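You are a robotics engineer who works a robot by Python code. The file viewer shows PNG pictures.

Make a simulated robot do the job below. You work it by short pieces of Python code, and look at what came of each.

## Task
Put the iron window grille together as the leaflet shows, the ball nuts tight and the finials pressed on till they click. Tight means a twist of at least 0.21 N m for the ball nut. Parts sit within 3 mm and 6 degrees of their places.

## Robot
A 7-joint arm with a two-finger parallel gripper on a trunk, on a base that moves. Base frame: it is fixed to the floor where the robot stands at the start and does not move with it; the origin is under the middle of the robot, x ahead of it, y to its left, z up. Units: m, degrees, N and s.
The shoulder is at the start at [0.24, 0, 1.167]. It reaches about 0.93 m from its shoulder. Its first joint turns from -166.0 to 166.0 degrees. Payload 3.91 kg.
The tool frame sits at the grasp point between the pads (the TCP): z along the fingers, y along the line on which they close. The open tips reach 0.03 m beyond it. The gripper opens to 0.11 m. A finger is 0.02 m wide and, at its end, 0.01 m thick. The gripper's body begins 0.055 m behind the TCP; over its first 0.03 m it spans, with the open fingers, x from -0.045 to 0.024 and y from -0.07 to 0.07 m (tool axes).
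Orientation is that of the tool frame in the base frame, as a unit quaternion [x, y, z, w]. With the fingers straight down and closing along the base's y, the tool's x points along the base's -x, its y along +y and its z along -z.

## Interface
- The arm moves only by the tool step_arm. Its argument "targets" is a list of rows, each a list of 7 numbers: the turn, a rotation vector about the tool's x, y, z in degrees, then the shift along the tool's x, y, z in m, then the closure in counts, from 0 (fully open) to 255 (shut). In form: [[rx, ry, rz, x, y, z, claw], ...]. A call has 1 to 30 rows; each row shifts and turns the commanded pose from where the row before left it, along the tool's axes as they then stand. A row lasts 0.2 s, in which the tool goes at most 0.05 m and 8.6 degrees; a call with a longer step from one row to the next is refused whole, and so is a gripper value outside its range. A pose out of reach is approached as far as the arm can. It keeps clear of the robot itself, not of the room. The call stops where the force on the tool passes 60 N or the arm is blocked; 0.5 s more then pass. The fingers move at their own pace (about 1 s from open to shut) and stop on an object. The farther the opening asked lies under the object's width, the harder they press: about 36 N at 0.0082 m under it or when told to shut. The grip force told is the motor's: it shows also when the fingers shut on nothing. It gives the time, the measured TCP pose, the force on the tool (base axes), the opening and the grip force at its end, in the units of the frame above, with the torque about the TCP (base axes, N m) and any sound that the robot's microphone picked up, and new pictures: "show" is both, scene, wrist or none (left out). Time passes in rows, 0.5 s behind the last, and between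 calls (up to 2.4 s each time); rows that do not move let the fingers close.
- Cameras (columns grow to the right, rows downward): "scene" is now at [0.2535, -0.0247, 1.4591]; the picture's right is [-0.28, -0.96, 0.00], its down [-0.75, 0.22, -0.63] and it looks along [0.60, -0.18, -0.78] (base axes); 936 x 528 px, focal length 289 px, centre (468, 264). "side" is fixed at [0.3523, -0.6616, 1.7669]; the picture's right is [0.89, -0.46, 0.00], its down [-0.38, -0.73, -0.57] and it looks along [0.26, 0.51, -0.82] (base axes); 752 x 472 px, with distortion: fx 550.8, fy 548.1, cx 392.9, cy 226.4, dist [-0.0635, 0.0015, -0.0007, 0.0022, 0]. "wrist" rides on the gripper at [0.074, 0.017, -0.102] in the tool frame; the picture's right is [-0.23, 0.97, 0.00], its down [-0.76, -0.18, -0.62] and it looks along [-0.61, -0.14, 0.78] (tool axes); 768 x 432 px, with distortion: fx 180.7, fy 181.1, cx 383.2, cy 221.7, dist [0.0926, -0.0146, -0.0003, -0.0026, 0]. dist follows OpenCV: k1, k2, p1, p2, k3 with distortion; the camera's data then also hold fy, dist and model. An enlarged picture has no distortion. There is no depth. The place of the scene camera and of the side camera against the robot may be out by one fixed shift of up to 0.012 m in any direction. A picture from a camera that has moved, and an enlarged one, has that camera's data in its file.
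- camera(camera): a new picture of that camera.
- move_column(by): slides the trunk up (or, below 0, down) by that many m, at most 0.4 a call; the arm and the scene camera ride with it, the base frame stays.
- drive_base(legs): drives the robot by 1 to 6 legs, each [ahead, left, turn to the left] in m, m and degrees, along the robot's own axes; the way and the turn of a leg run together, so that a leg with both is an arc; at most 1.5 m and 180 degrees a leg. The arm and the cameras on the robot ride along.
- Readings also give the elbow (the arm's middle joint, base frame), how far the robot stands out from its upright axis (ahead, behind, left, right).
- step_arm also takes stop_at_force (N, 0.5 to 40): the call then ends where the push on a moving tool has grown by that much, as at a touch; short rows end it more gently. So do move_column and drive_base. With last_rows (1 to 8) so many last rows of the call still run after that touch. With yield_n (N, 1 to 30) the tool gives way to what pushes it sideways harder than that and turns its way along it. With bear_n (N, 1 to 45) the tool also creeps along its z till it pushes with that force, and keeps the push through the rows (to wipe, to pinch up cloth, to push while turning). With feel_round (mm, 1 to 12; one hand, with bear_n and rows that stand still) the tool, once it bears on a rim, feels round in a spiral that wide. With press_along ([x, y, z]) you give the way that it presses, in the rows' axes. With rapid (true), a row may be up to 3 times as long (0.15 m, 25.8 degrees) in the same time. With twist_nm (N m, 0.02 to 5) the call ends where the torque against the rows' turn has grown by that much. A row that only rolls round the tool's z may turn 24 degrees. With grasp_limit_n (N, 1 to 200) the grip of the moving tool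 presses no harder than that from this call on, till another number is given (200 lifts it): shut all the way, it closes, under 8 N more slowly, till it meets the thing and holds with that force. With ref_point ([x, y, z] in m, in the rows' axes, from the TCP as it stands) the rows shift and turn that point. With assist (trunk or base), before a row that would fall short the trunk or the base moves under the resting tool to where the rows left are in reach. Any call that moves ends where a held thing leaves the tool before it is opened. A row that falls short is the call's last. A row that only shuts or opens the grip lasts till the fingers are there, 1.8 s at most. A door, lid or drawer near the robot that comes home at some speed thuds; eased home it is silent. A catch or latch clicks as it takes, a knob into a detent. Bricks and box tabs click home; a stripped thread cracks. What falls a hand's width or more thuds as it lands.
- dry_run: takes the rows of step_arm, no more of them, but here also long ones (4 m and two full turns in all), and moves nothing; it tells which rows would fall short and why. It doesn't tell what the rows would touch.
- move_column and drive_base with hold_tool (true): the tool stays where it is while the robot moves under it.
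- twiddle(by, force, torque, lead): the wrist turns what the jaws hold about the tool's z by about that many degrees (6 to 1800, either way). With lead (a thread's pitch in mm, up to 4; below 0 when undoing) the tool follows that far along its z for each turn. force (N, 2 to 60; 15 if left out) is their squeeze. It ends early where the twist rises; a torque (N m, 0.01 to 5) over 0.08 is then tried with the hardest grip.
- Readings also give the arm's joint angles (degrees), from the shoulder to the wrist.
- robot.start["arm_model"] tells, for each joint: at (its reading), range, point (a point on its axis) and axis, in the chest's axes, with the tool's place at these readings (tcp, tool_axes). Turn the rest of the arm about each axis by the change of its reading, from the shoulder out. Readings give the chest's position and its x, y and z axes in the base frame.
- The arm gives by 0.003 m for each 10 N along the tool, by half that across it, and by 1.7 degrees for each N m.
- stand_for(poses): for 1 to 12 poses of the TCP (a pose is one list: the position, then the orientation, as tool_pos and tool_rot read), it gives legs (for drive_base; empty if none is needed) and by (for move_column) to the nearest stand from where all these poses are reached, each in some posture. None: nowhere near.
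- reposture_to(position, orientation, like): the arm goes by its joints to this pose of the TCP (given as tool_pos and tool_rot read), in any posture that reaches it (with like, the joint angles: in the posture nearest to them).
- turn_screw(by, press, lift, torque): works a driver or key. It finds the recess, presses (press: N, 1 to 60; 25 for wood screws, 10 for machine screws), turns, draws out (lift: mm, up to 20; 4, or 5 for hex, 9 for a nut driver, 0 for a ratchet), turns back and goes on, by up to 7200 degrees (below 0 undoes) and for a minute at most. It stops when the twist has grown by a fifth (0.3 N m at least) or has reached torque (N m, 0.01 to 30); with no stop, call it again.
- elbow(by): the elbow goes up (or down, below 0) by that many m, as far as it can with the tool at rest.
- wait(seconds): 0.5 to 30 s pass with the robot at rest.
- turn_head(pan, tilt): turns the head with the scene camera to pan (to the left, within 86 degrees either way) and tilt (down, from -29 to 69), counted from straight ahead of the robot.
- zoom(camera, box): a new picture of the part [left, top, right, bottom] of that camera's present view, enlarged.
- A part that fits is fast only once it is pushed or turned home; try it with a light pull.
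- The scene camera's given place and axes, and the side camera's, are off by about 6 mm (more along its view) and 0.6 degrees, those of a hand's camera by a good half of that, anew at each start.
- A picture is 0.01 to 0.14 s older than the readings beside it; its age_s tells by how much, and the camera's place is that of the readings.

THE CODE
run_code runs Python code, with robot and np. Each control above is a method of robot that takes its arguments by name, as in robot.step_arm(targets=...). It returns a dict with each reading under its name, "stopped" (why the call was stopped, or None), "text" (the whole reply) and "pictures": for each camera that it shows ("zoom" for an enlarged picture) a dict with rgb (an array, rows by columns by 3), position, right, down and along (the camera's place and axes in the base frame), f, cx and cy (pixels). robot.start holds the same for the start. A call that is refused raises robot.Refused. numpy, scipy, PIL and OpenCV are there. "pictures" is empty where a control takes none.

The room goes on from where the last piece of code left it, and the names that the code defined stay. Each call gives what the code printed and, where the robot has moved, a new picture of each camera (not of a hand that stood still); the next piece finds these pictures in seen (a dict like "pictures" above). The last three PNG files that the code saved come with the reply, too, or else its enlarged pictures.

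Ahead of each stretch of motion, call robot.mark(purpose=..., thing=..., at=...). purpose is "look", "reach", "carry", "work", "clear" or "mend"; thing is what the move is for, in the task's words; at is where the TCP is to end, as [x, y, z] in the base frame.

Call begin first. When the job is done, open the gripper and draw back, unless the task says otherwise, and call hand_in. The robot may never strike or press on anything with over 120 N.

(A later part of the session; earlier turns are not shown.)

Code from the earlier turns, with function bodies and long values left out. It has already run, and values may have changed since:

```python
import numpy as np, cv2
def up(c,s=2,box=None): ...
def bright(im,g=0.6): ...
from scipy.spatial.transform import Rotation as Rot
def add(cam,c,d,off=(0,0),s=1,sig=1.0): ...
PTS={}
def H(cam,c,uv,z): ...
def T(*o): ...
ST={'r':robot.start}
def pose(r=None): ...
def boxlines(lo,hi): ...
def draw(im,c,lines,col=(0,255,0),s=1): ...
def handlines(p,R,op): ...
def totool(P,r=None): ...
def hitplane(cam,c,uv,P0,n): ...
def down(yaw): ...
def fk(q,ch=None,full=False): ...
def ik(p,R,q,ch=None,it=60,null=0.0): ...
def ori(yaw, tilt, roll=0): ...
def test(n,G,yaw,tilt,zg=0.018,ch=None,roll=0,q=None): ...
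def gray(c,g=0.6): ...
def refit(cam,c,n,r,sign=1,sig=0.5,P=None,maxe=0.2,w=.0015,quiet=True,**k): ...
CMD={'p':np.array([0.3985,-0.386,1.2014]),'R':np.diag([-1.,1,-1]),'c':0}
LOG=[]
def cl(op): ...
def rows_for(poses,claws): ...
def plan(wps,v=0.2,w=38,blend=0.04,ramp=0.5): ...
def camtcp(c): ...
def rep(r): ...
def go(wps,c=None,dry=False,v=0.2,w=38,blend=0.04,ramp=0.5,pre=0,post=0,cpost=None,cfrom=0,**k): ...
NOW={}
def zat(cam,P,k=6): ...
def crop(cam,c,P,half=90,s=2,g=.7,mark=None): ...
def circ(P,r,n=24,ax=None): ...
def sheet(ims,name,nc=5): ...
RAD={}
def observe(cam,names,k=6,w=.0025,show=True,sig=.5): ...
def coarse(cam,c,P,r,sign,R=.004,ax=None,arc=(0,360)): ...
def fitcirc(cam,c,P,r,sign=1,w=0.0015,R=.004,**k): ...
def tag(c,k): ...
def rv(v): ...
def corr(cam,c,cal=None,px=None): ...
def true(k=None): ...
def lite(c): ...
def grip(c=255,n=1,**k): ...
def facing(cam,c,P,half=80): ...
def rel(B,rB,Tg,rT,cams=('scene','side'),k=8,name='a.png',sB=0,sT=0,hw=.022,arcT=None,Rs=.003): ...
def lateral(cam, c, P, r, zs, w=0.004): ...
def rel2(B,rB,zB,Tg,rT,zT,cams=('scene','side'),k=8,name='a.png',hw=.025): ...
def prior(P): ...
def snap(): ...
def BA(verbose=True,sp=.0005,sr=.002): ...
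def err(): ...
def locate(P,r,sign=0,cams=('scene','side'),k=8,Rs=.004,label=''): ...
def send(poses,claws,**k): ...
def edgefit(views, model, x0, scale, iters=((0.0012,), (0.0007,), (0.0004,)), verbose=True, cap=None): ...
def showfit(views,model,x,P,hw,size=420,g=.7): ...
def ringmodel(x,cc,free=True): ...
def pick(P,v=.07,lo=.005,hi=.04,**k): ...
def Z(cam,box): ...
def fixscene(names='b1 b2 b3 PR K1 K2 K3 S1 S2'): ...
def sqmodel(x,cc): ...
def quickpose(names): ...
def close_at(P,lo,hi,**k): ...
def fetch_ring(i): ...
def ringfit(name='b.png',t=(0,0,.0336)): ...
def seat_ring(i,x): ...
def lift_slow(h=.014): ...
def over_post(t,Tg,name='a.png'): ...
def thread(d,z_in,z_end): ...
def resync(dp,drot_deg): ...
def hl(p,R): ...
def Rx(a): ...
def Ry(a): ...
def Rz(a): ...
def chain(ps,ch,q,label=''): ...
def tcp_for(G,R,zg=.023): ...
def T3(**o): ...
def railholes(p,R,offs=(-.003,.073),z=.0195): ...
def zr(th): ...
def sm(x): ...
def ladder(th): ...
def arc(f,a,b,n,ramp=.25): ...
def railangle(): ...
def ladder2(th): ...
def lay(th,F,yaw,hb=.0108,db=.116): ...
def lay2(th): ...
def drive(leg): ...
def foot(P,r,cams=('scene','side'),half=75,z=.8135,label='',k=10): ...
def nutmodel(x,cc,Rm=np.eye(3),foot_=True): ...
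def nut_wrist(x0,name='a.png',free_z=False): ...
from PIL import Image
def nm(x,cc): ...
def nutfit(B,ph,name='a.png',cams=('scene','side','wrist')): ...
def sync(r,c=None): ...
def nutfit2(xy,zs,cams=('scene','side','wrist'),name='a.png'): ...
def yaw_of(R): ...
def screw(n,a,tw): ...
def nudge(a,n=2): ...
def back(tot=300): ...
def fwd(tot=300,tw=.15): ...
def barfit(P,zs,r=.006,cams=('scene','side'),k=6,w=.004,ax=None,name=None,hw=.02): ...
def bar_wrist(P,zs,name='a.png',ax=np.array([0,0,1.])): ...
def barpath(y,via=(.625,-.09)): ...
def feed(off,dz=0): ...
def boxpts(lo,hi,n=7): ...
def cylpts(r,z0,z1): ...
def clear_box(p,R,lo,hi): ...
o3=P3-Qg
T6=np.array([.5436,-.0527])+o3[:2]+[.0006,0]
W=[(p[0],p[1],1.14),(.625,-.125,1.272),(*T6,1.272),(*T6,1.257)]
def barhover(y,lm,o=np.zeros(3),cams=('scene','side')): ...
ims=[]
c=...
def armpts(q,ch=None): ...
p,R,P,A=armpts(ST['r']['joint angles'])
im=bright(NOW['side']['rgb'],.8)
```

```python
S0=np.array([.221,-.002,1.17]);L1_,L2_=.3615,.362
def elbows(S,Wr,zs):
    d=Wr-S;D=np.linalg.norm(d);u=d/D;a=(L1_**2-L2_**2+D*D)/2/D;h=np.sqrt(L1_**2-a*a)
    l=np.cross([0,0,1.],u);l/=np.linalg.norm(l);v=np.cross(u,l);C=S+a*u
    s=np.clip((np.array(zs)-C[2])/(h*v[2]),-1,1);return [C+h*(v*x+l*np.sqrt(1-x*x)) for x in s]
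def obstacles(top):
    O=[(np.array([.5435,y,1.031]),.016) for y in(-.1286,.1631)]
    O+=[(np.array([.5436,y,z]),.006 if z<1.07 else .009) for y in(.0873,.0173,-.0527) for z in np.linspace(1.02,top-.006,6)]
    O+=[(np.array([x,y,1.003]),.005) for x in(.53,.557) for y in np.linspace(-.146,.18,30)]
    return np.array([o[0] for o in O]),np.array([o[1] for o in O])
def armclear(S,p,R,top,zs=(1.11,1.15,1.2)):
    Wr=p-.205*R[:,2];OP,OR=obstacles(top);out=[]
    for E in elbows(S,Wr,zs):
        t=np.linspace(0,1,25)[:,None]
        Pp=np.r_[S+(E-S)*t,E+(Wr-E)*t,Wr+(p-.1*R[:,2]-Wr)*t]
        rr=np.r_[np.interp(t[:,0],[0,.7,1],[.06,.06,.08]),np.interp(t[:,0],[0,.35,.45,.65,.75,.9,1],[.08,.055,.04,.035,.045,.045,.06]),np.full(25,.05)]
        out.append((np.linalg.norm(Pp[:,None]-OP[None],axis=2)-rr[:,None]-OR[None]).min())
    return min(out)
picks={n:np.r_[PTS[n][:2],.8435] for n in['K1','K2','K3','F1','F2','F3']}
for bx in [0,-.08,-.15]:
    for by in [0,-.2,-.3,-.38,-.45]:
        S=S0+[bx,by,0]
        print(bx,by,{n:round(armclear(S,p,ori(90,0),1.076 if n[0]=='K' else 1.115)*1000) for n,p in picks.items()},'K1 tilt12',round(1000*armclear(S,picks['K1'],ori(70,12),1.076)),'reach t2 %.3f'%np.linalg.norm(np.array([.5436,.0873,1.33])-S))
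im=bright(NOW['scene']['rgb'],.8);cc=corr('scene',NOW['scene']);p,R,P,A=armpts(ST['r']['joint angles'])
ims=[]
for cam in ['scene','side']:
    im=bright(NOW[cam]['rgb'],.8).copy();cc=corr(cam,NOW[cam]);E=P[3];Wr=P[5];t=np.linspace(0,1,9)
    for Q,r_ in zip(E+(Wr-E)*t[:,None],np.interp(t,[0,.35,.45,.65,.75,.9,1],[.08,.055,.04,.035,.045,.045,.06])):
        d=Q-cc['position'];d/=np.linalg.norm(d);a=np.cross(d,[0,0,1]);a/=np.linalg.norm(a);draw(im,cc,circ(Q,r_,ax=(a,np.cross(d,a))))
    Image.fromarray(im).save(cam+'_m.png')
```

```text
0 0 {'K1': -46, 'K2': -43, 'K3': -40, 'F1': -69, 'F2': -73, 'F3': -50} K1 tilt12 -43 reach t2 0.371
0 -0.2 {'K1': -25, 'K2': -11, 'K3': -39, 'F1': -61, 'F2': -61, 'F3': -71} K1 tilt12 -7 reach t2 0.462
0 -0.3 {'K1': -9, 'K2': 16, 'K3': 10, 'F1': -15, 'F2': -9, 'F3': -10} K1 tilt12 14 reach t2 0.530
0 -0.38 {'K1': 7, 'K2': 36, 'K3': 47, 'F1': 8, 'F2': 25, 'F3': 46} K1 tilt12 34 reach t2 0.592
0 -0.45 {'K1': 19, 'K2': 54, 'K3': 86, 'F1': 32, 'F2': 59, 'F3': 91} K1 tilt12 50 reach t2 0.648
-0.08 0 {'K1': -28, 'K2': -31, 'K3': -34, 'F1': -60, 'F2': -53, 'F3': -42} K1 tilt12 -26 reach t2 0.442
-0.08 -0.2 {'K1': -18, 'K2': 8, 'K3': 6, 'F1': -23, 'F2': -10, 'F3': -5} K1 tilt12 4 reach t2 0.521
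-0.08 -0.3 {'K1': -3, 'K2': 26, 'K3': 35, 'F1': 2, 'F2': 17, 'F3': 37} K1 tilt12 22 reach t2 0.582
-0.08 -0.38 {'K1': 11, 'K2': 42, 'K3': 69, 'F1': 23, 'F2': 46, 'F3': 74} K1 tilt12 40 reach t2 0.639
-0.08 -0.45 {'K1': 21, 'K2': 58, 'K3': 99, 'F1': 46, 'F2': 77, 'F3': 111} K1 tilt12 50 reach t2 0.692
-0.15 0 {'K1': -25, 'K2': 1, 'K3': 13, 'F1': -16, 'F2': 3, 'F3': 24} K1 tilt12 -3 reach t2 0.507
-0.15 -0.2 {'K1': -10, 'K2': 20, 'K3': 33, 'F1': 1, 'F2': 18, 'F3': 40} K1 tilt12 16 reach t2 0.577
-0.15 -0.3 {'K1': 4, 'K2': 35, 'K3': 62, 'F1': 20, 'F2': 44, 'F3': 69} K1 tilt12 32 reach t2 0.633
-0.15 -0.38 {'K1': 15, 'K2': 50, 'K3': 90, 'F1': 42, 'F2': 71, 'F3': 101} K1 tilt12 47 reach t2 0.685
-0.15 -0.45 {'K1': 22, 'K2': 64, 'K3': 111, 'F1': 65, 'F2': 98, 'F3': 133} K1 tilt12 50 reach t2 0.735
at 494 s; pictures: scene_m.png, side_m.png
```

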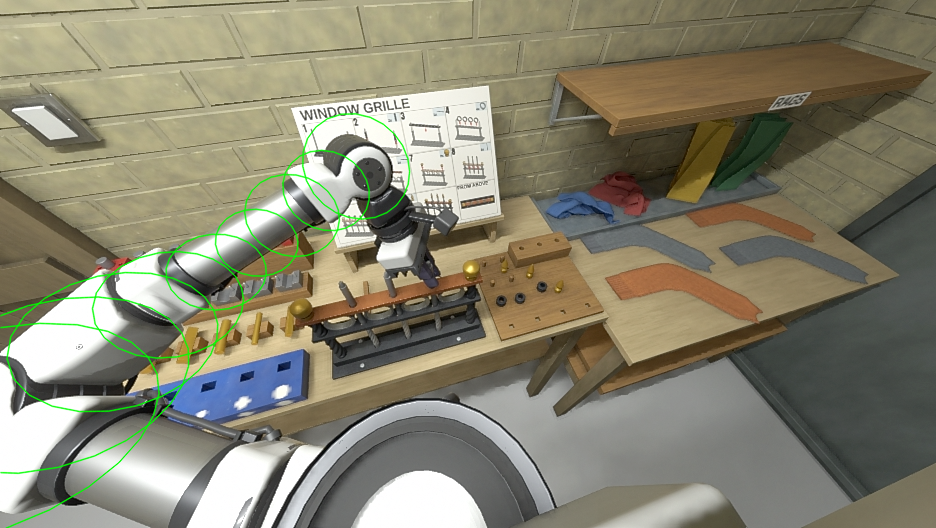

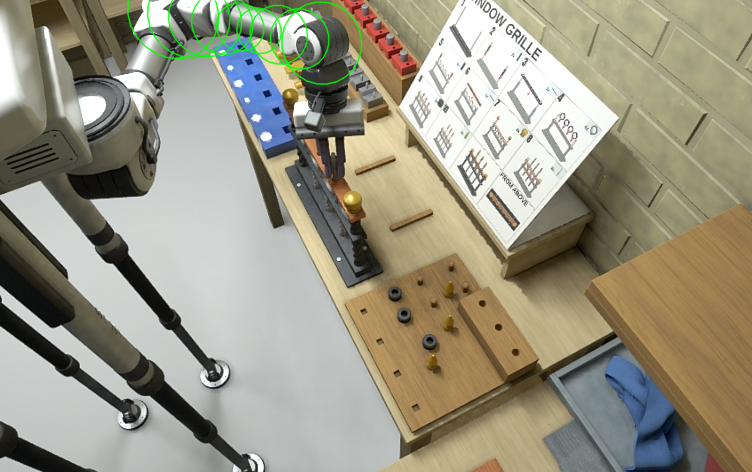

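```python
robot.mark(purpose='clear',thing='third bar',at=[.5446,-.05,1.125])
r=grip(cl(.036))
r=go([CMD['p']+[0,0,.075]],v=.12,ramp=.3)
snap();fixscene('K1 K2 K3');quickpose('K1 K2 K3')
ims=[];TOP={}
for n,y in [('B2',.0873),('B4',.0173),('B6',-.0527)]:
    X,i=locate(np.array([.5436,y,1.0757]),.0026,0,label=n,Rs=.002);ims+=i;TOP[n]=X
    print(barfit(np.array([.5436,y,1]),[1.02,1.052]))
for n in ['H1','H2','H3']:
    X,i=locate(PTS[n],.0069,0,label=n,Rs=.002);ims+=i;PTS[n]=X;RAD[n]=(.0069,0)
for n in ['F1','F2','F3']:
    X,i=locate(PTS[n],.0015,0,label=n,Rs=.0015);ims+=i;TOP[n]=X
sheet(ims,'a.png',6)
print(robot.stand_for(poses=[[.5436,.0873,1.135]+Rot.from_matrix(ori(70,0)).as_quat().tolist()])['text'])
```

```text
t 495.1 stop None | pos [ 0.5427 -0.0494  1.0544] -cmd mm [-2.1  0.7  2.3] rot [-0.02  0.18  0.19] F [1.2, -0.4, -0.2] M [0.0, -0.01, -0.01] op 0.0355 0.0 q [-67.1, 89.6, 75.8, 132.3, 67.6, 88.1, 44.8] chest [0.1209, -0.0022, 1.17]
   > mean force: [-0.02, -0.19, -0.24]
   > joints allow a turn about the tool's z of: [130.0, -150.0]
t 496.7 stop None | pos [ 0.5442 -0.049   1.1288] -cmd mm [-0.6  1.1  1.7] rot [-0.02  0.18  0.19] F [-0.3, 0.3, -0.1] M [0.01, 0.01, 0.01] op 0.0355 0.1 q [-65.4, 95.0, 65.8, 127.7, 57.7, 92.9, 43.6] chest [0.1208, -0.0021, 1.17]
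   > joints allow a turn about the tool's z of: [140.0, -100.0]
scene shift [ 0.03 -0.07 -0.  ] ['K1', 'K2', 'K3'] 0.3
hand err mm [ 0.5 -0.4  1.8] [0.01 0.23 0.15] prior [ 1.  -0.2  1.8] ['K1', 'K2', 'K3'] 0.4
B2 scene [0.5428 0.0865 1.0757] d 4.9 0.03
B2 side [0.5428 0.0903 1.0757] d 11.0 0.15
B2 => [0.5412 0.086  1.0788] [0.0008, 0.0008]
   scene z 1.02 o -0.50 d 12.0   side z 1.02 o -0.60 d 12.0 -> [0.5441 0.087  1.02  ]
   scene z 1.052 o -0.55 d 11.8   side z 1.052 o 0.05 d 11.2 -> [0.5434 0.0866 1.052 ]
[[0.5441 0.087  1.02  ]
 [0.5434 0.0866 1.052 ]]
B4 scene [0.5424 0.0162 1.0757] d 5.0 0.04
B4 side [0.5425 0.0166 1.0757] d 9.3 0.12
B4 => [0.5423 0.0162 1.076 ] [0.0001, 0.0001]
   scene z 1.02 o -0.95 d 12.0   side z 1.02 o -0.45 d 12.0 -> [0.5438 0.0164 1.02  ]
   scene z 1.052 o -0.90 d 11.8   side z 1.052 o 3.80 d 12.8 -> [0.5392 0.0157 1.052 ]
[[0.5438 0.0164 1.02  ]
 [0.5392 0.0157 1.052 ]]
B6 scene [ 0.5413 -0.0551  1.0757] d 6.9 0.09
B6 side [ 0.5425 -0.0541  1.0757] d 5.0 0.04
B6 => [ 0.5419 -0.0549  1.0759] [0.0006, 0.0006]
   scene z 1.02 o -0.50 d 12.0   side z 1.02 o 0.55 d 11.8 -> [ 0.5429 -0.0531  1.02  ]
   scene z 1.052 o -0.55 d 11.9   side z 1.052 o 0.65 d 11.9 -> [ 0.5428 -0.0532  1.052 ]
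[[ 0.5429 -0.0531  1.02  ]
 [ 0.5428 -0.0532  1.052 ]]
H1 scene [ 0.7034 -0.3256  0.8515] d 13.9 0.08
H1 side [ 0.7036 -0.3257  0.8515] d 14.0 0.03
H1 => [ 0.7036 -0.3257  0.8514] [0.0, 0.0]
H2 scene [ 0.7036 -0.3798  0.8513] d 14.0 0.06
H2 side [ 0.7036 -0.3796  0.8513] d 14.1 0.02
H2 => [ 0.7036 -0.3797  0.8514] [0.0, 0.0]
H3 scene [ 0.7035 -0.4336  0.8515] d 14.0 0.07
H3 side [ 0.7036 -0.4337  0.8515] d 14.1 0.03
H3 => [ 0.7036 -0.4337  0.8514] [0.0, 0.0]
F1 scene [ 0.6697 -0.2645  0.8633] d 2.9 0.08
F1 side [ 0.6697 -0.2644  0.8633] d 3.0 0.03
F1 => [ 0.6696 -0.2645  0.8634] [0.0, 0.0]
F2 scene [ 0.6337 -0.3242  0.8636] d 3.1 0.07
F2 side [ 0.6337 -0.3243  0.8636] d 2.9 0.04
F2 => [ 0.6337 -0.3242  0.8635] [0.0, 0.0]
F3 scene [ 0.5696 -0.3764  0.8633] d 2.8 0.08
F3 side [ 0.5697 -0.3761  0.8633] d 3.0 0.03
F3 => [ 0.5695 -0.3762  0.8636] [0.0001, 0.0001]
legs: []
by: 0.0
at 497 s; pictures: scene, wrist, side, a.png
```

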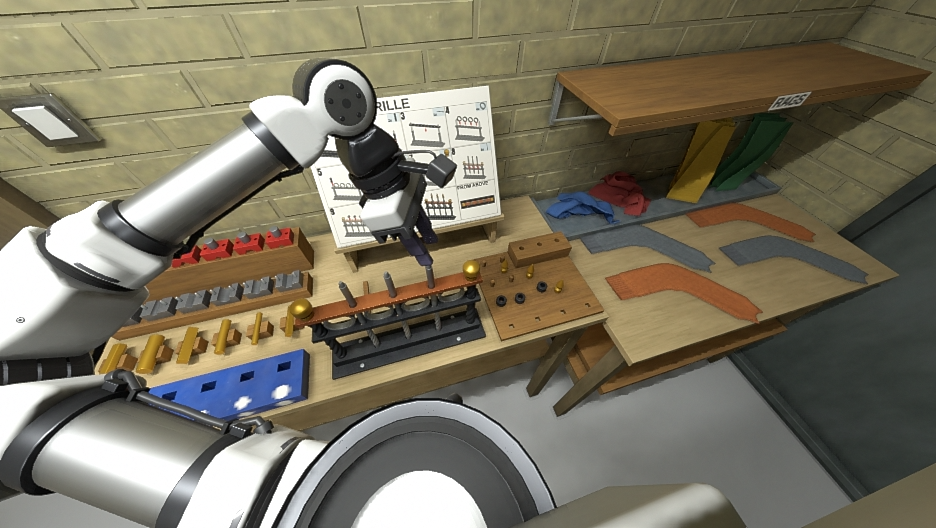

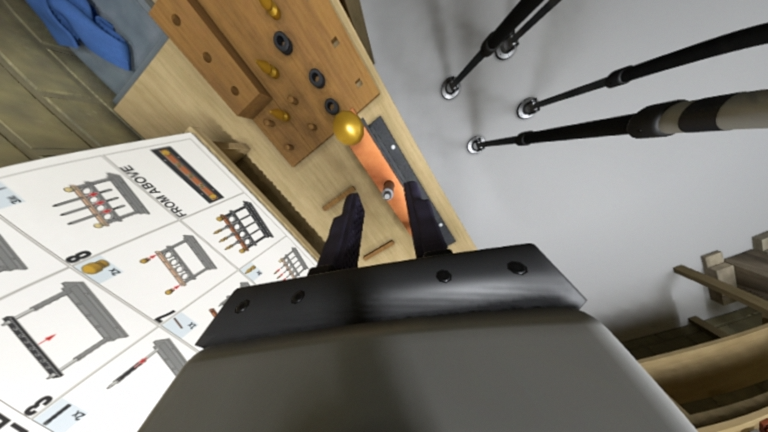

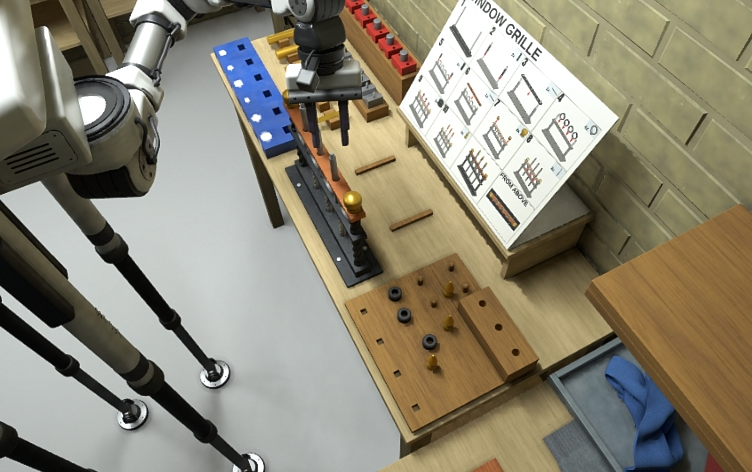

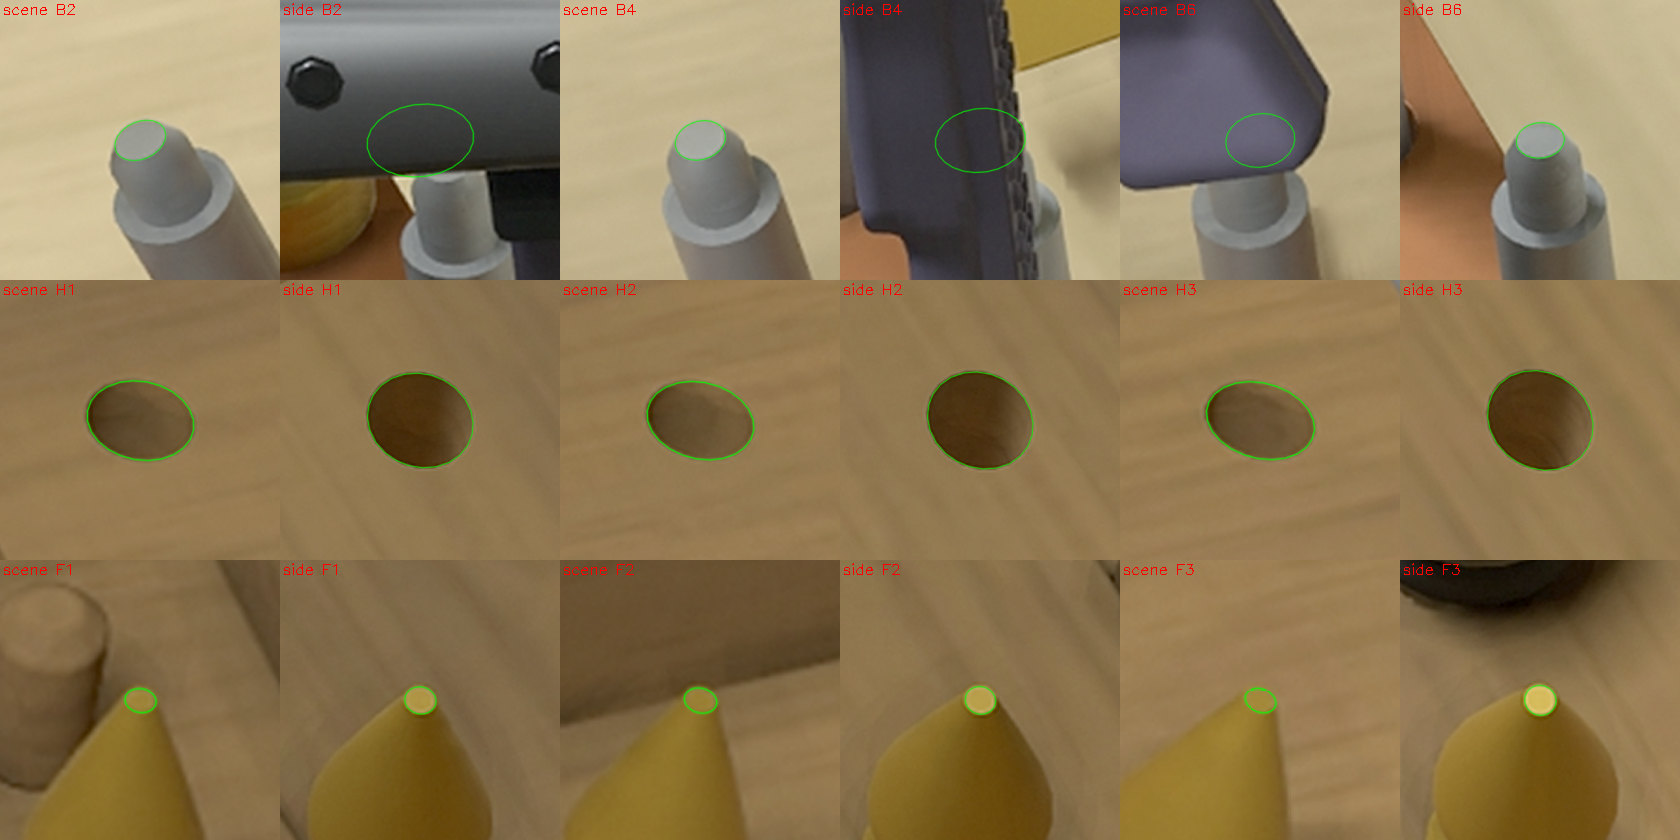

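```python
OLDS=corr('scene',NOW['scene'])['position'].copy()
for n in ['F1','F2','F3']: PTS[n]=TOP[n];RAD[n]=(.0015,0)
robot.mark(purpose='reach',thing='first collar',at=[.5763,-.2210,.8435])
r=drive([-.06,-.42,0]);print(r['text'])
snap()
ims=[]
for n in ['H1','H2','H3','K1','K2','K3','F1','F2','F3']:
    X,i=locate(PTS[n],RAD[n][0],RAD[n][1],label=n,Rs=.003);ims+=i
sheet(ims,'a.png',6)
```

```text
t 500.8 stop None | pos [ 0.4824 -0.4678  1.1288] -cmd mm [-1.1 -1.9  1.2] rot [ 0.07  0.22 -0.14] F [0.2, -0.3, 0.5] M [-0.01, -0.02, -0.02] op 0.0355 0.1 q [-65.3, 95.0, 65.8, 127.7, 57.7, 92.9, 43.6] chest [0.0593, -0.4191, 1.1705]
[[1.0, -0.0028, 0.0001], [0.0028, 1.0, 0.0002], [-0.0001, -0.0002, 1.0]] 0.16042776338628537
t: 500.8
tool_pos: [0.4824, -0.4678, 1.1288]
tool_rot: [-0.553, 0.819, -0.086, -0.131]
ft_force: [0.2, -0.3, 0.5]
moment: [-0.01, -0.02, -0.02]
opening: 0.0355
finger_force: 0.1
joint angles: [-65.3, 95.0, 65.8, 127.7, 57.7, 92.9, 43.6]
elbow: [0.3383, -0.1114, 1.2152]
trunk travel left (down, up): [-0.685, -0.003]
robot x, y, heading: [-0.0803, -0.4192, 0.1]
stands out: [0.639, 0.34, 0.379, 0.34]
chest position: [0.0593, -0.4191, 1.1705]
chest axes: [[1.0, -0.0028, 0.0001], [0.0028, 1.0, 0.0002], [-0.0001, -0.0002, 1.0]]
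head pan, tilt: [-16.5, 51.2]
H1 scene [ 0.7034 -0.3259  0.8514] d 13.9 0.06
H1 side [ 0.7036 -0.3257  0.8514] d 14.0 0.03
H1 => [ 0.7036 -0.3258  0.8513] [0.0001, 0.0001]
H2 scene [ 0.7034 -0.3799  0.8514] d 13.9 0.06
H2 side [ 0.7036 -0.3797  0.8514] d 14.0 0.03
H2 => [ 0.7036 -0.3798  0.8513] [0.0001, 0.0001]
H3 scene [ 0.7035 -0.4338  0.8514] d 13.9 0.05
H3 side [ 0.7036 -0.4337  0.8514] d 14.1 0.03
H3 => [ 0.7036 -0.4338  0.8514] [0.0001, 0.0001]
K1 scene [ 0.5763 -0.2211  0.8314] d 13.3 0.05
K1 side [ 0.5734 -0.2243  0.8314] d 12.7 0.18
K1 => [ 0.5731 -0.2241  0.8349] [0.0017, 0.0017]
K2 scene [ 0.5705 -0.2695  0.8315] d 13.3 0.05
K2 side [ 0.573  -0.27    0.8315] d 13.0 0.16
K2 => [ 0.5744 -0.2676  0.8256] [0.0002, 0.0002]
K3 scene [ 0.5866 -0.338   0.8315] d 13.2 0.05
K3 side [ 0.5847 -0.3402  0.8315] d 13.1 0.15
K3 => [ 0.5849 -0.3394  0.833 ] [0.0013, 0.0013]
F1 scene [ 0.6683 -0.2668  0.8634] d 1.6 0.1
F1 side [ 0.6696 -0.2623  0.8634] d 3.2 0.11
F1 => [ 0.6682 -0.2653  0.8651] [0.0021, 0.0021]
F2 scene [ 0.6336 -0.3244  0.8635] d 3.0 0.05
F2 side [ 0.6321 -0.3268  0.8635] d 2.4 0.15
F2 => [ 0.6325 -0.3257  0.8639] [0.0013, 0.0013]
F3 scene [ 0.5678 -0.3784  0.8636] d 2.2 0.06
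F3 side [ 0.5696 -0.3762  0.8636] d 3.0 0.03
F3 => [ 0.5692 -0.3772  0.8628] [0.0013, 0.0013]
at 501 s; pictures: scene, wrist, side, a.png
```

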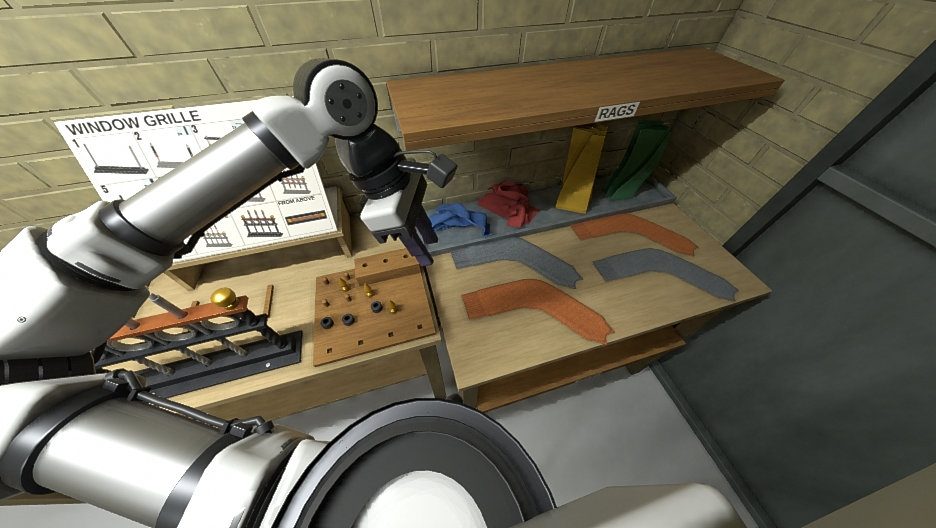

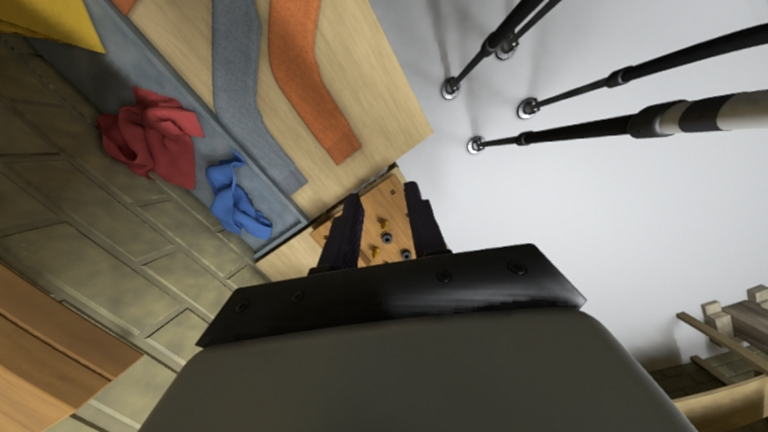

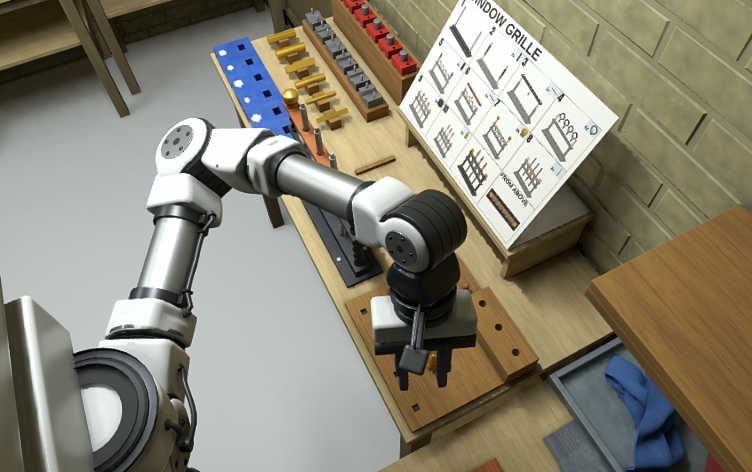

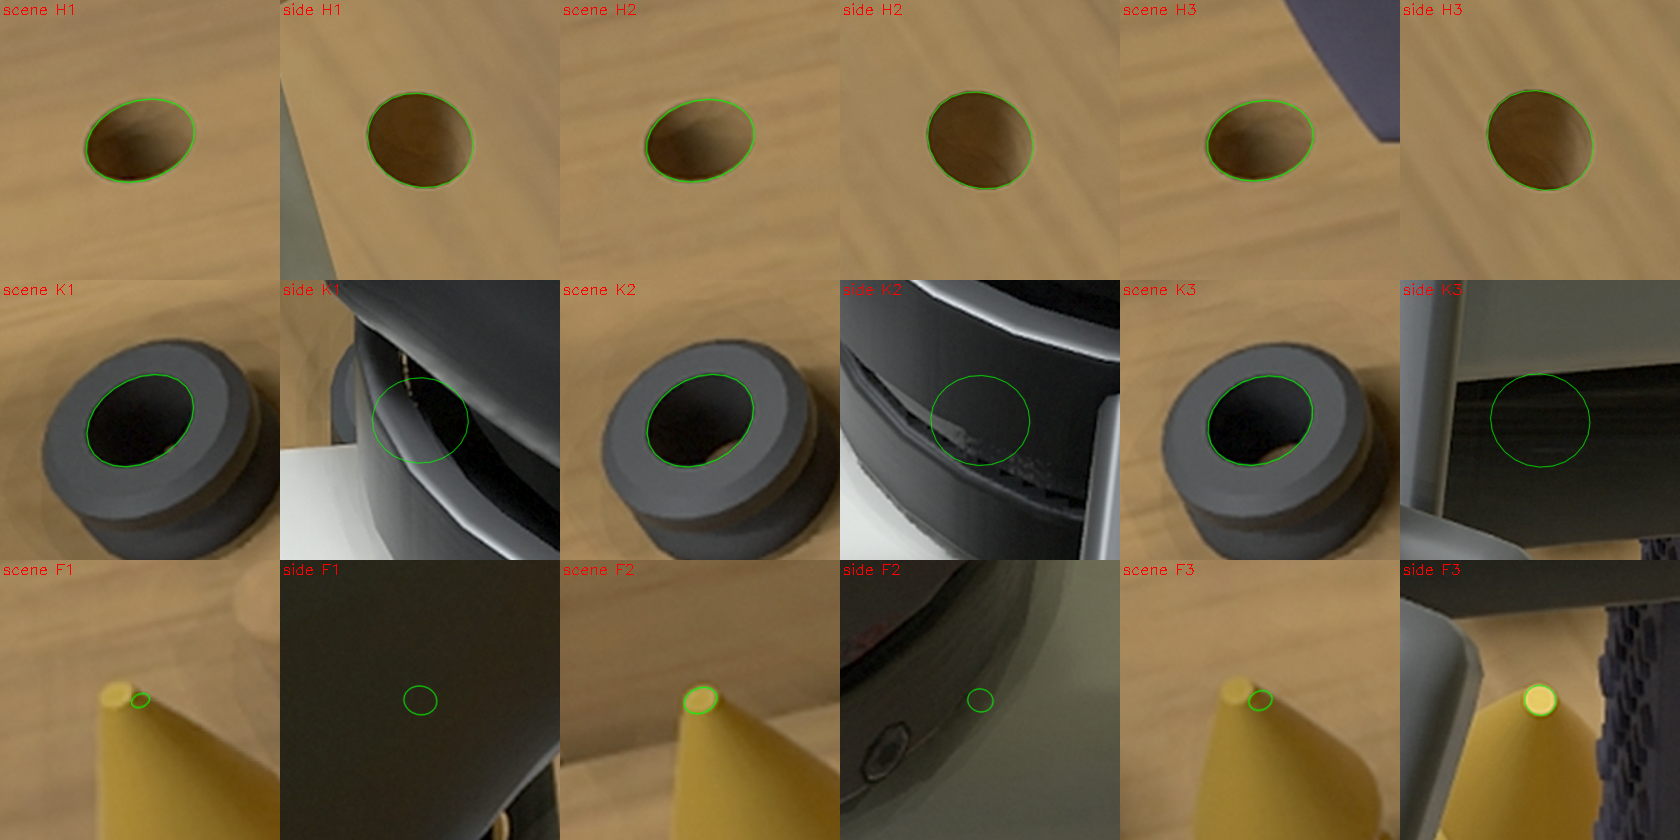

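```python
ims=[]
for n,y,old in [('B2',.0873,(.5428,.0865)),('B4',.0173,(.5424,.0162)),('B6',-.0527,None)]:
    Q=np.array([.5436,y,1.0745]);obs=[]
    for cam in (['side'] if old else ['side','scene']):
        c=zat(cam,Q,8);Pf,rf,e,uv=fitcirc(cam,c,Q,.0025,0,R=.002);obs.append((corr(cam,c)['position'],Pf));print(n,cam,Pf,round(rf*2000,1),round(e,2))
        ims.append(cv2.resize(crop(cam,c,Pf,int(c['f']*.014/((Q-c['position'])@c['along'])),3,mark=circ(Pf,rf)),(280,280)))
    if old: obs.append((OLDS,np.r_[old,1.0757]))
    A=np.zeros((3,3));b=np.zeros(3)
    for o,q in obs:
        d=(q-o)/np.linalg.norm(q-o);M=np.eye(3)-np.outer(d,d);A+=M;b+=M@o
    PTS[n]=np.linalg.solve(A,b);RAD[n]=(.0025,0);print(n,PTS[n])
sheet(ims,'b.png',4)
p,R=pose();print(Rot.from_matrix(R@CMD['R'].T).as_rotvec(degrees=True));resync([.0008,-.002,.001],[.05,.2,-.15])
Yk=85;P=np.r_[PTS['K1'][:2],.8447]
W=[((.572,-.238,.94),ori(Yk,0)),((P[0],P[1],.90),ori(Yk,0)),((P[0],P[1],.868),ori(Yk,0))]
go(W,v=[.2,.12,.08],blend=[.04,.015],dry=True)
r=go(W,c=cl(.040),v=[.2,.12,.08],blend=[.04,.015]);assert not r['stopped']
print('elbow',r['elbow'])
snap();quickpose('K1 K2 K3 H1 H2 H3');p,R=true();print(p,err())
c=zat('wrist',PTS['K1'],3);Image.fromarray(bright(c['rgb'],.6)).save('a.png')
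```

```text
B2 side [0.544  0.0867 1.0745] 4.8 0.04
B2 [0.5441 0.087  1.0742]
B4 side [0.5435 0.0164 1.0745] 4.9 0.04
B4 [0.5435 0.0164 1.0745]
B6 side [ 0.5428 -0.0532  1.0745] 4.9 0.03
B6 scene [ 0.5438 -0.0495  1.0745] 9.3 0.16
B6 [ 0.5426 -0.0521  1.0753]
[ 0.0673  0.2208 -0.1413]
15 every row is in reach
t 504.1 stop None | pos [ 0.5755 -0.2213  0.8699] -cmd mm [-0.8 -0.3  1.9] rot [0.01 0.16 0.06] F [-0.3, 0.2, -0.1] M [-0.02, -0.02, -0.02] op 0.0404 0.0 q [-81.2, 82.8, 99.1, 110.0, 99.8, 84.2, 64.8] chest [0.0593, -0.4191, 1.1705]
   > joints allow a turn about the tool's z of: [100.0, -250.0]
elbow [0.2486, -0.0735, 1.1224]
hand err mm [ 0.9 -1.4  2.2] [0.03 0.19 0.18] prior [ 0.5 -1.8  1.8] ['K1', 'K2', 'H1'] 0.3
[ 0.5772 -0.2224  0.8702] [ 0.0009 -0.0014  0.0022]
at 504 s; pictures: scene, wrist, side, b.png, a.png
```

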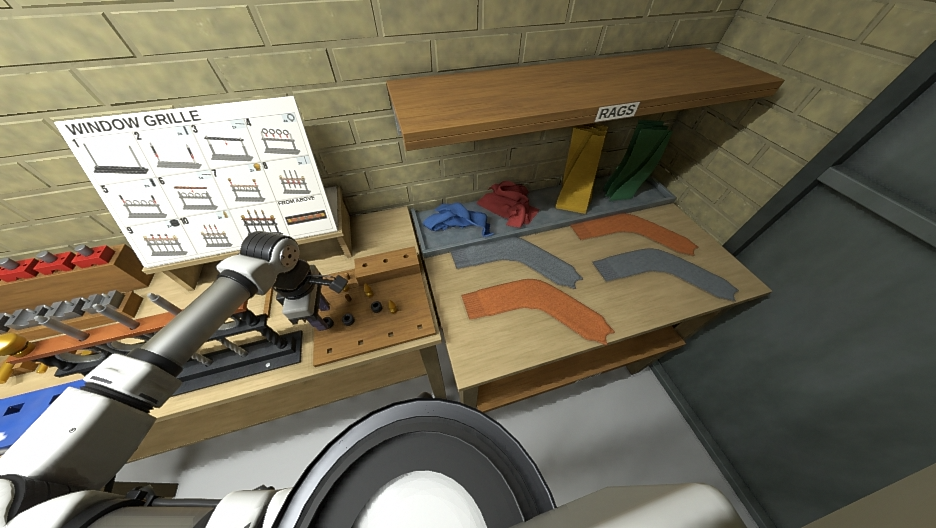

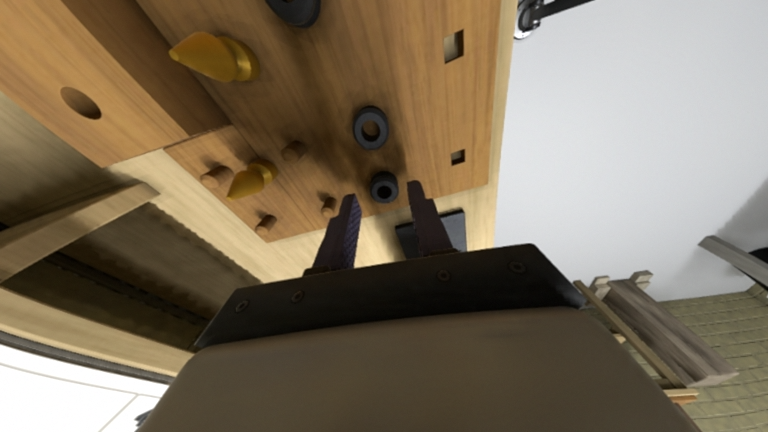

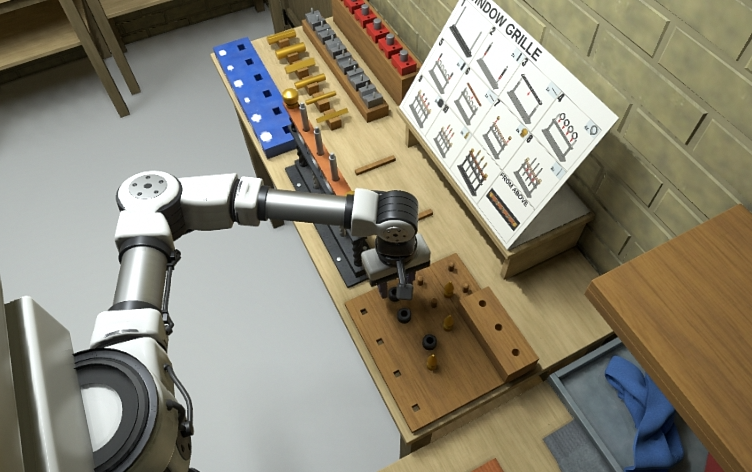

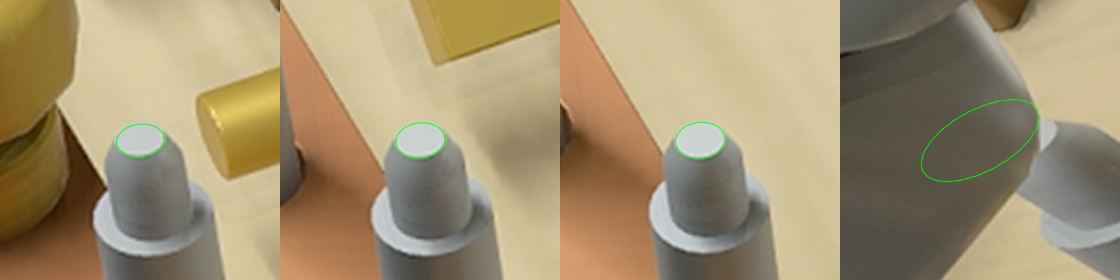

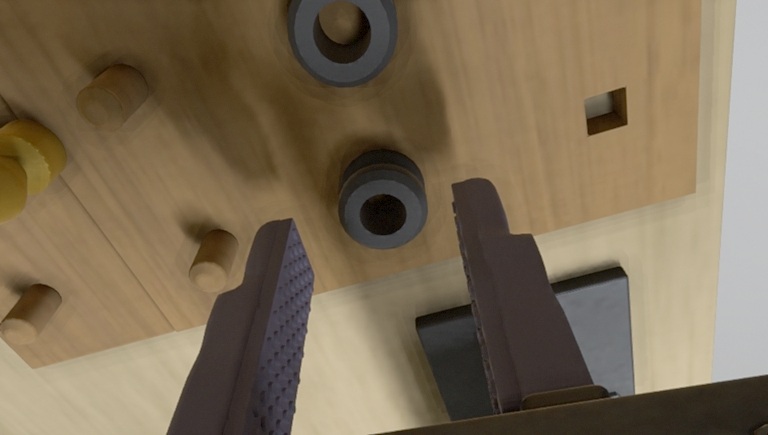

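```python
PTS['B2']=np.array([.5441,.0869,1.0744]);PTS['B4']=np.array([.5435,.0164,1.0744]);PTS['B6']=np.array([.5428,-.0532,1.0744])
G=P-err()*[.9,.8,.7]
r=go([(G[0],G[1],CMD['p'][2]-.008),G],v=.025,ramp=.2,blend=.004,stop_at_force=6);assert not r['stopped']
snap();quickpose('K1 K2 K3 H1 H2');p,R=true();print(p,err())
close_at(P,.022,.029)
robot.mark(purpose='carry',thing='first collar',at=[.5441,.0869,1.0383])
r=go([CMD['p']+[0,0,.03]],v=.03,ramp=.2,stop_at_force=10)
def collar_in_hand(zt=.0132,name='a.png'):
    p,R=true();Q=p+R@[0,0,zt];c=zat('wrist',Q,5)
    Pf,rf,e,uv=fitcirc('wrist',c,Q,.00665,0,R=.003);k=R.T@(Pf-p);print('collar top in tool',(k*1000).round(2),'d %.2f'%(rf*2000),round(e,2))
    Image.fromarray(crop('wrist',c,Pf,int(c['f']*.03/((Q-c['position'])@c['along'])),2,g=.55,mark=circ(Pf,rf))).save(name);return k
snap();quickpose('K2 K3 H1 H2');kin=collar_in_hand()
```

```text
t 505.7 stop None | pos [ 0.5749 -0.2206  0.8463] -cmd mm [-0.6 -0.7  3.1] rot [-0.08  0.08  0.06] F [0.0, 0.0, 0.3] M [0.02, 0.02, -0.02] op 0.0404 0.0 q [-81.3, 80.6, 101.1, 108.9, 102.4, 82.9, 65.3] chest [0.0591, -0.4181, 1.1696]
   > joints allow a turn about the tool's z of: [100.0, -250.0]
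hand err mm [ 0.4 -1.6  1.7] [-0.02  0.15  0.15] prior [ 0.8 -1.6  2.7] ['K1', 'K2', 'H1'] 0.2
[ 0.5759 -0.2215  0.8449] [ 0.0004 -0.0016  0.0017]
correction mm [ 0.4  0.5 -0.2]
t 506.6 stop None | pos [ 0.5749 -0.2207  0.8465] -cmd mm [-0.9 -1.3  3.5] rot [0.01 0.16 0.06] F [0.8, 0.0, 0.0] M [0.03, -0.01, 0.0] op 0.0231 35.7 q [-81.3, 80.6, 101.1, 109.0, 102.4, 82.9, 65.3] chest [0.0591, -0.4181, 1.1696]
   > joints allow a turn about the tool's z of: [100.0, -250.0]
t 508.5 stop None | pos [ 0.5745 -0.2218  0.8759] -cmd mm [-1.3 -2.4  2.9] rot [0.01 0.16 0.06] F [-0.6, -0.3, -0.2] M [0.01, -0.01, -0.01] op 0.0231 36.1 q [-81.5, 83.0, 98.4, 110.3, 99.4, 84.9, 65.0] chest [0.0591, -0.4181, 1.1696]
   > joints allow a turn about the tool's z of: [100.0, -250.0]
hand err mm [-0.1 -1.8  2.2] [0.01 0.24 0.21] prior [ 0.  -2.8  2.5] ['K2', 'H1'] 0.2
collar top in tool [-0.7   0.06 13.2 ] d 13.36 0.03
at 509 s; pictures: scene, wrist, side, a.png
```

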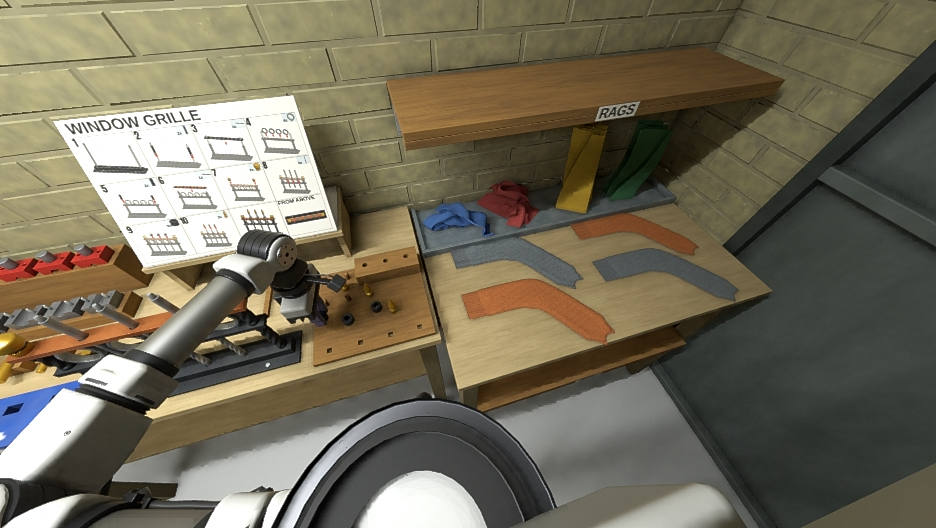

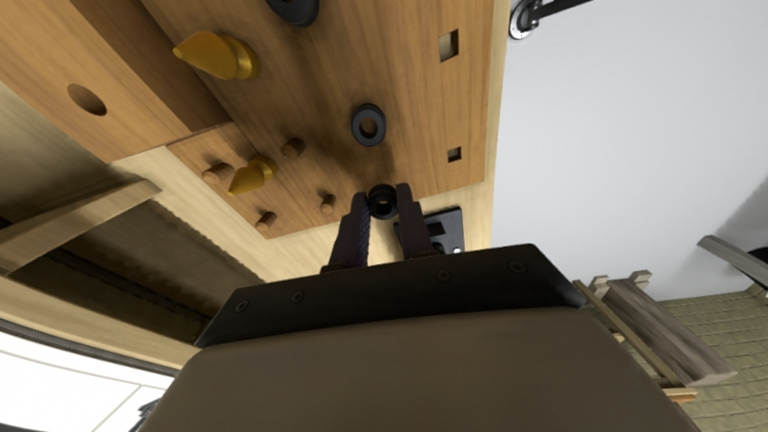

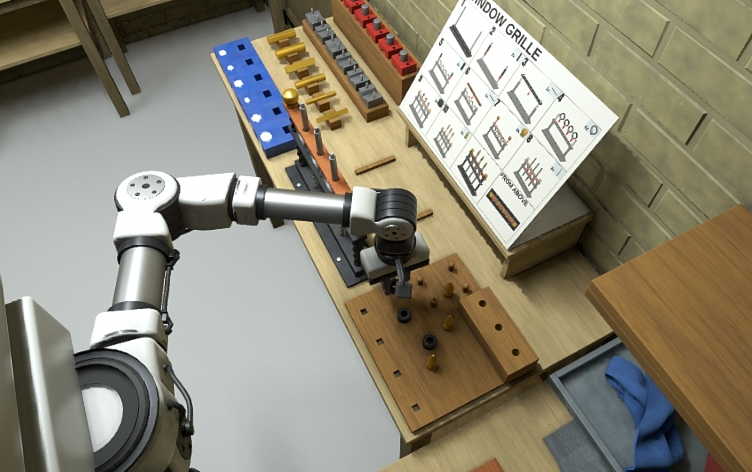

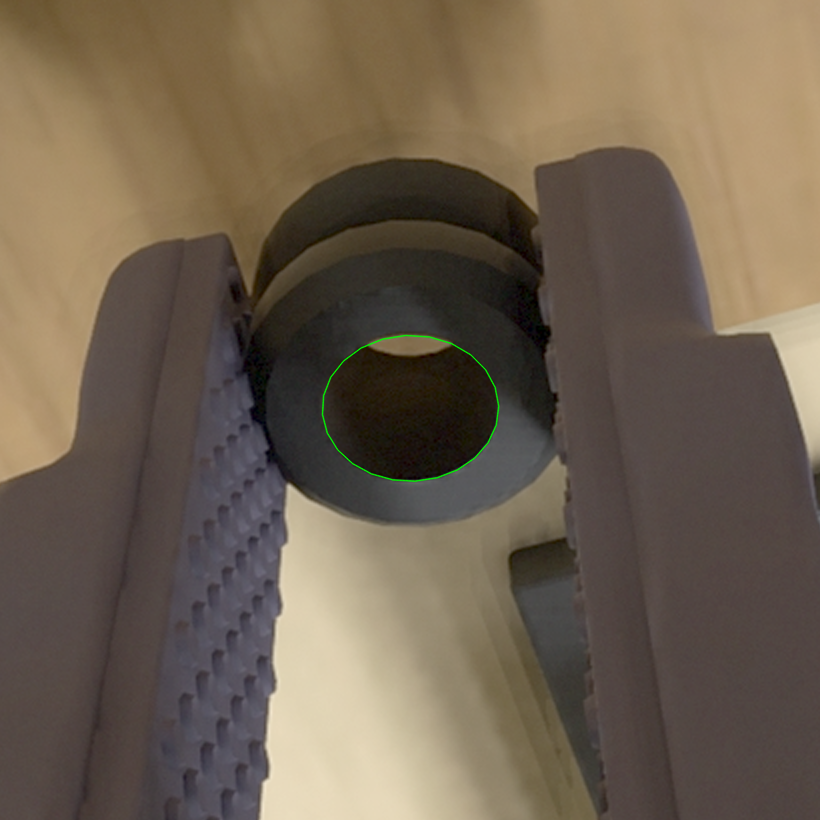

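```python
resync([0,-.0012,.0016],[0,.18,.12])
Ya=65
def over(B,h,z0=1.13):
    p=CMD['p']
    return [((p[0]+.008,p[1]-.002,1.07),ori(Yk-5,0)),((.565,-.125,z0),ori(Yk-12,0)),((B[0],B[1],z0),ori(Ya,0)),((B[0],B[1],h),ori(Ya,0))]
W=over(PTS['B2'],1.1095)
go(W,v=[.16,.16,.16,.05],blend=[.05,.04,.015],ramp=.7,dry=True)
r=go(W,v=[.16,.16,.16,.05],blend=[.05,.04,.015],ramp=.7);assert not r['stopped']
snap();fixscene('K2 K3 H1 H2 H3');quickpose('B4 B6');p,R=true();print(p,err())
kin=collar_in_hand(name='b.png');Cb=p+R@(kin+[0,0,.0178]);print('collar bottom',Cb,'off mm',((Cb-PTS['B2'])*1000).round(1))
def views3(Q,marks,hw=.03,name='a.png',g=.6):
    ims=[]
    for cam in ['scene','side','wrist']:
        c=zat(cam,Q,8 if cam!='wrist' else 4.5)
        if c is None: continue
        half=int(c['f']*hw/((Q-c['position'])@c['along']))
        ims.append(cv2.resize(crop(cam,c,Q,half,3,g=g,mark=marks),(480,480),interpolation=cv2.INTER_AREA))
    sheet(ims,name,len(ims))
views3(Cb,circ(Cb+[0,0,.0178],.00665)+circ(PTS['B2']-[0,0,.012],.006)+circ(Cb+[0,0,.002],.013))
```

```text
22 every row is in reach
t 513.2 stop None | pos [0.5439 0.0888 1.1105] -cmd mm [-0.2  1.9  1. ] rot [-0.01 -0.41 -0.16] F [0.8, 0.6, -1.2] M [-0.01, -0.02, -0.03] op 0.0231 36.0 q [-85.2, 101.4, 83.9, 62.6, 82.4, 100.2, 136.2] chest [0.0592, -0.4181, 1.1701]
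   > joints allow a turn about the tool's z of: [30.0, -310.0]
scene shift [ 0.07 -0.05  0.  ] ['K2', 'K3', 'H1', 'H2', 'H3'] 0.2
hand err mm [0.2 0.8 0. ] [ 0.05 -0.41 -0.15] prior [1.  1.  0.2] ['B4'] 0.1
[0.5443 0.0877 1.1095] [0.0002 0.0008 0.    ]
collar top in tool [-0.69  0.07 13.2 ] d 13.45 0.05
collar bottom [0.5448 0.0884 1.0785] off mm [0.7 1.5 4.1]
at 513 s; pictures: scene, wrist, side, b.png, a.png
```

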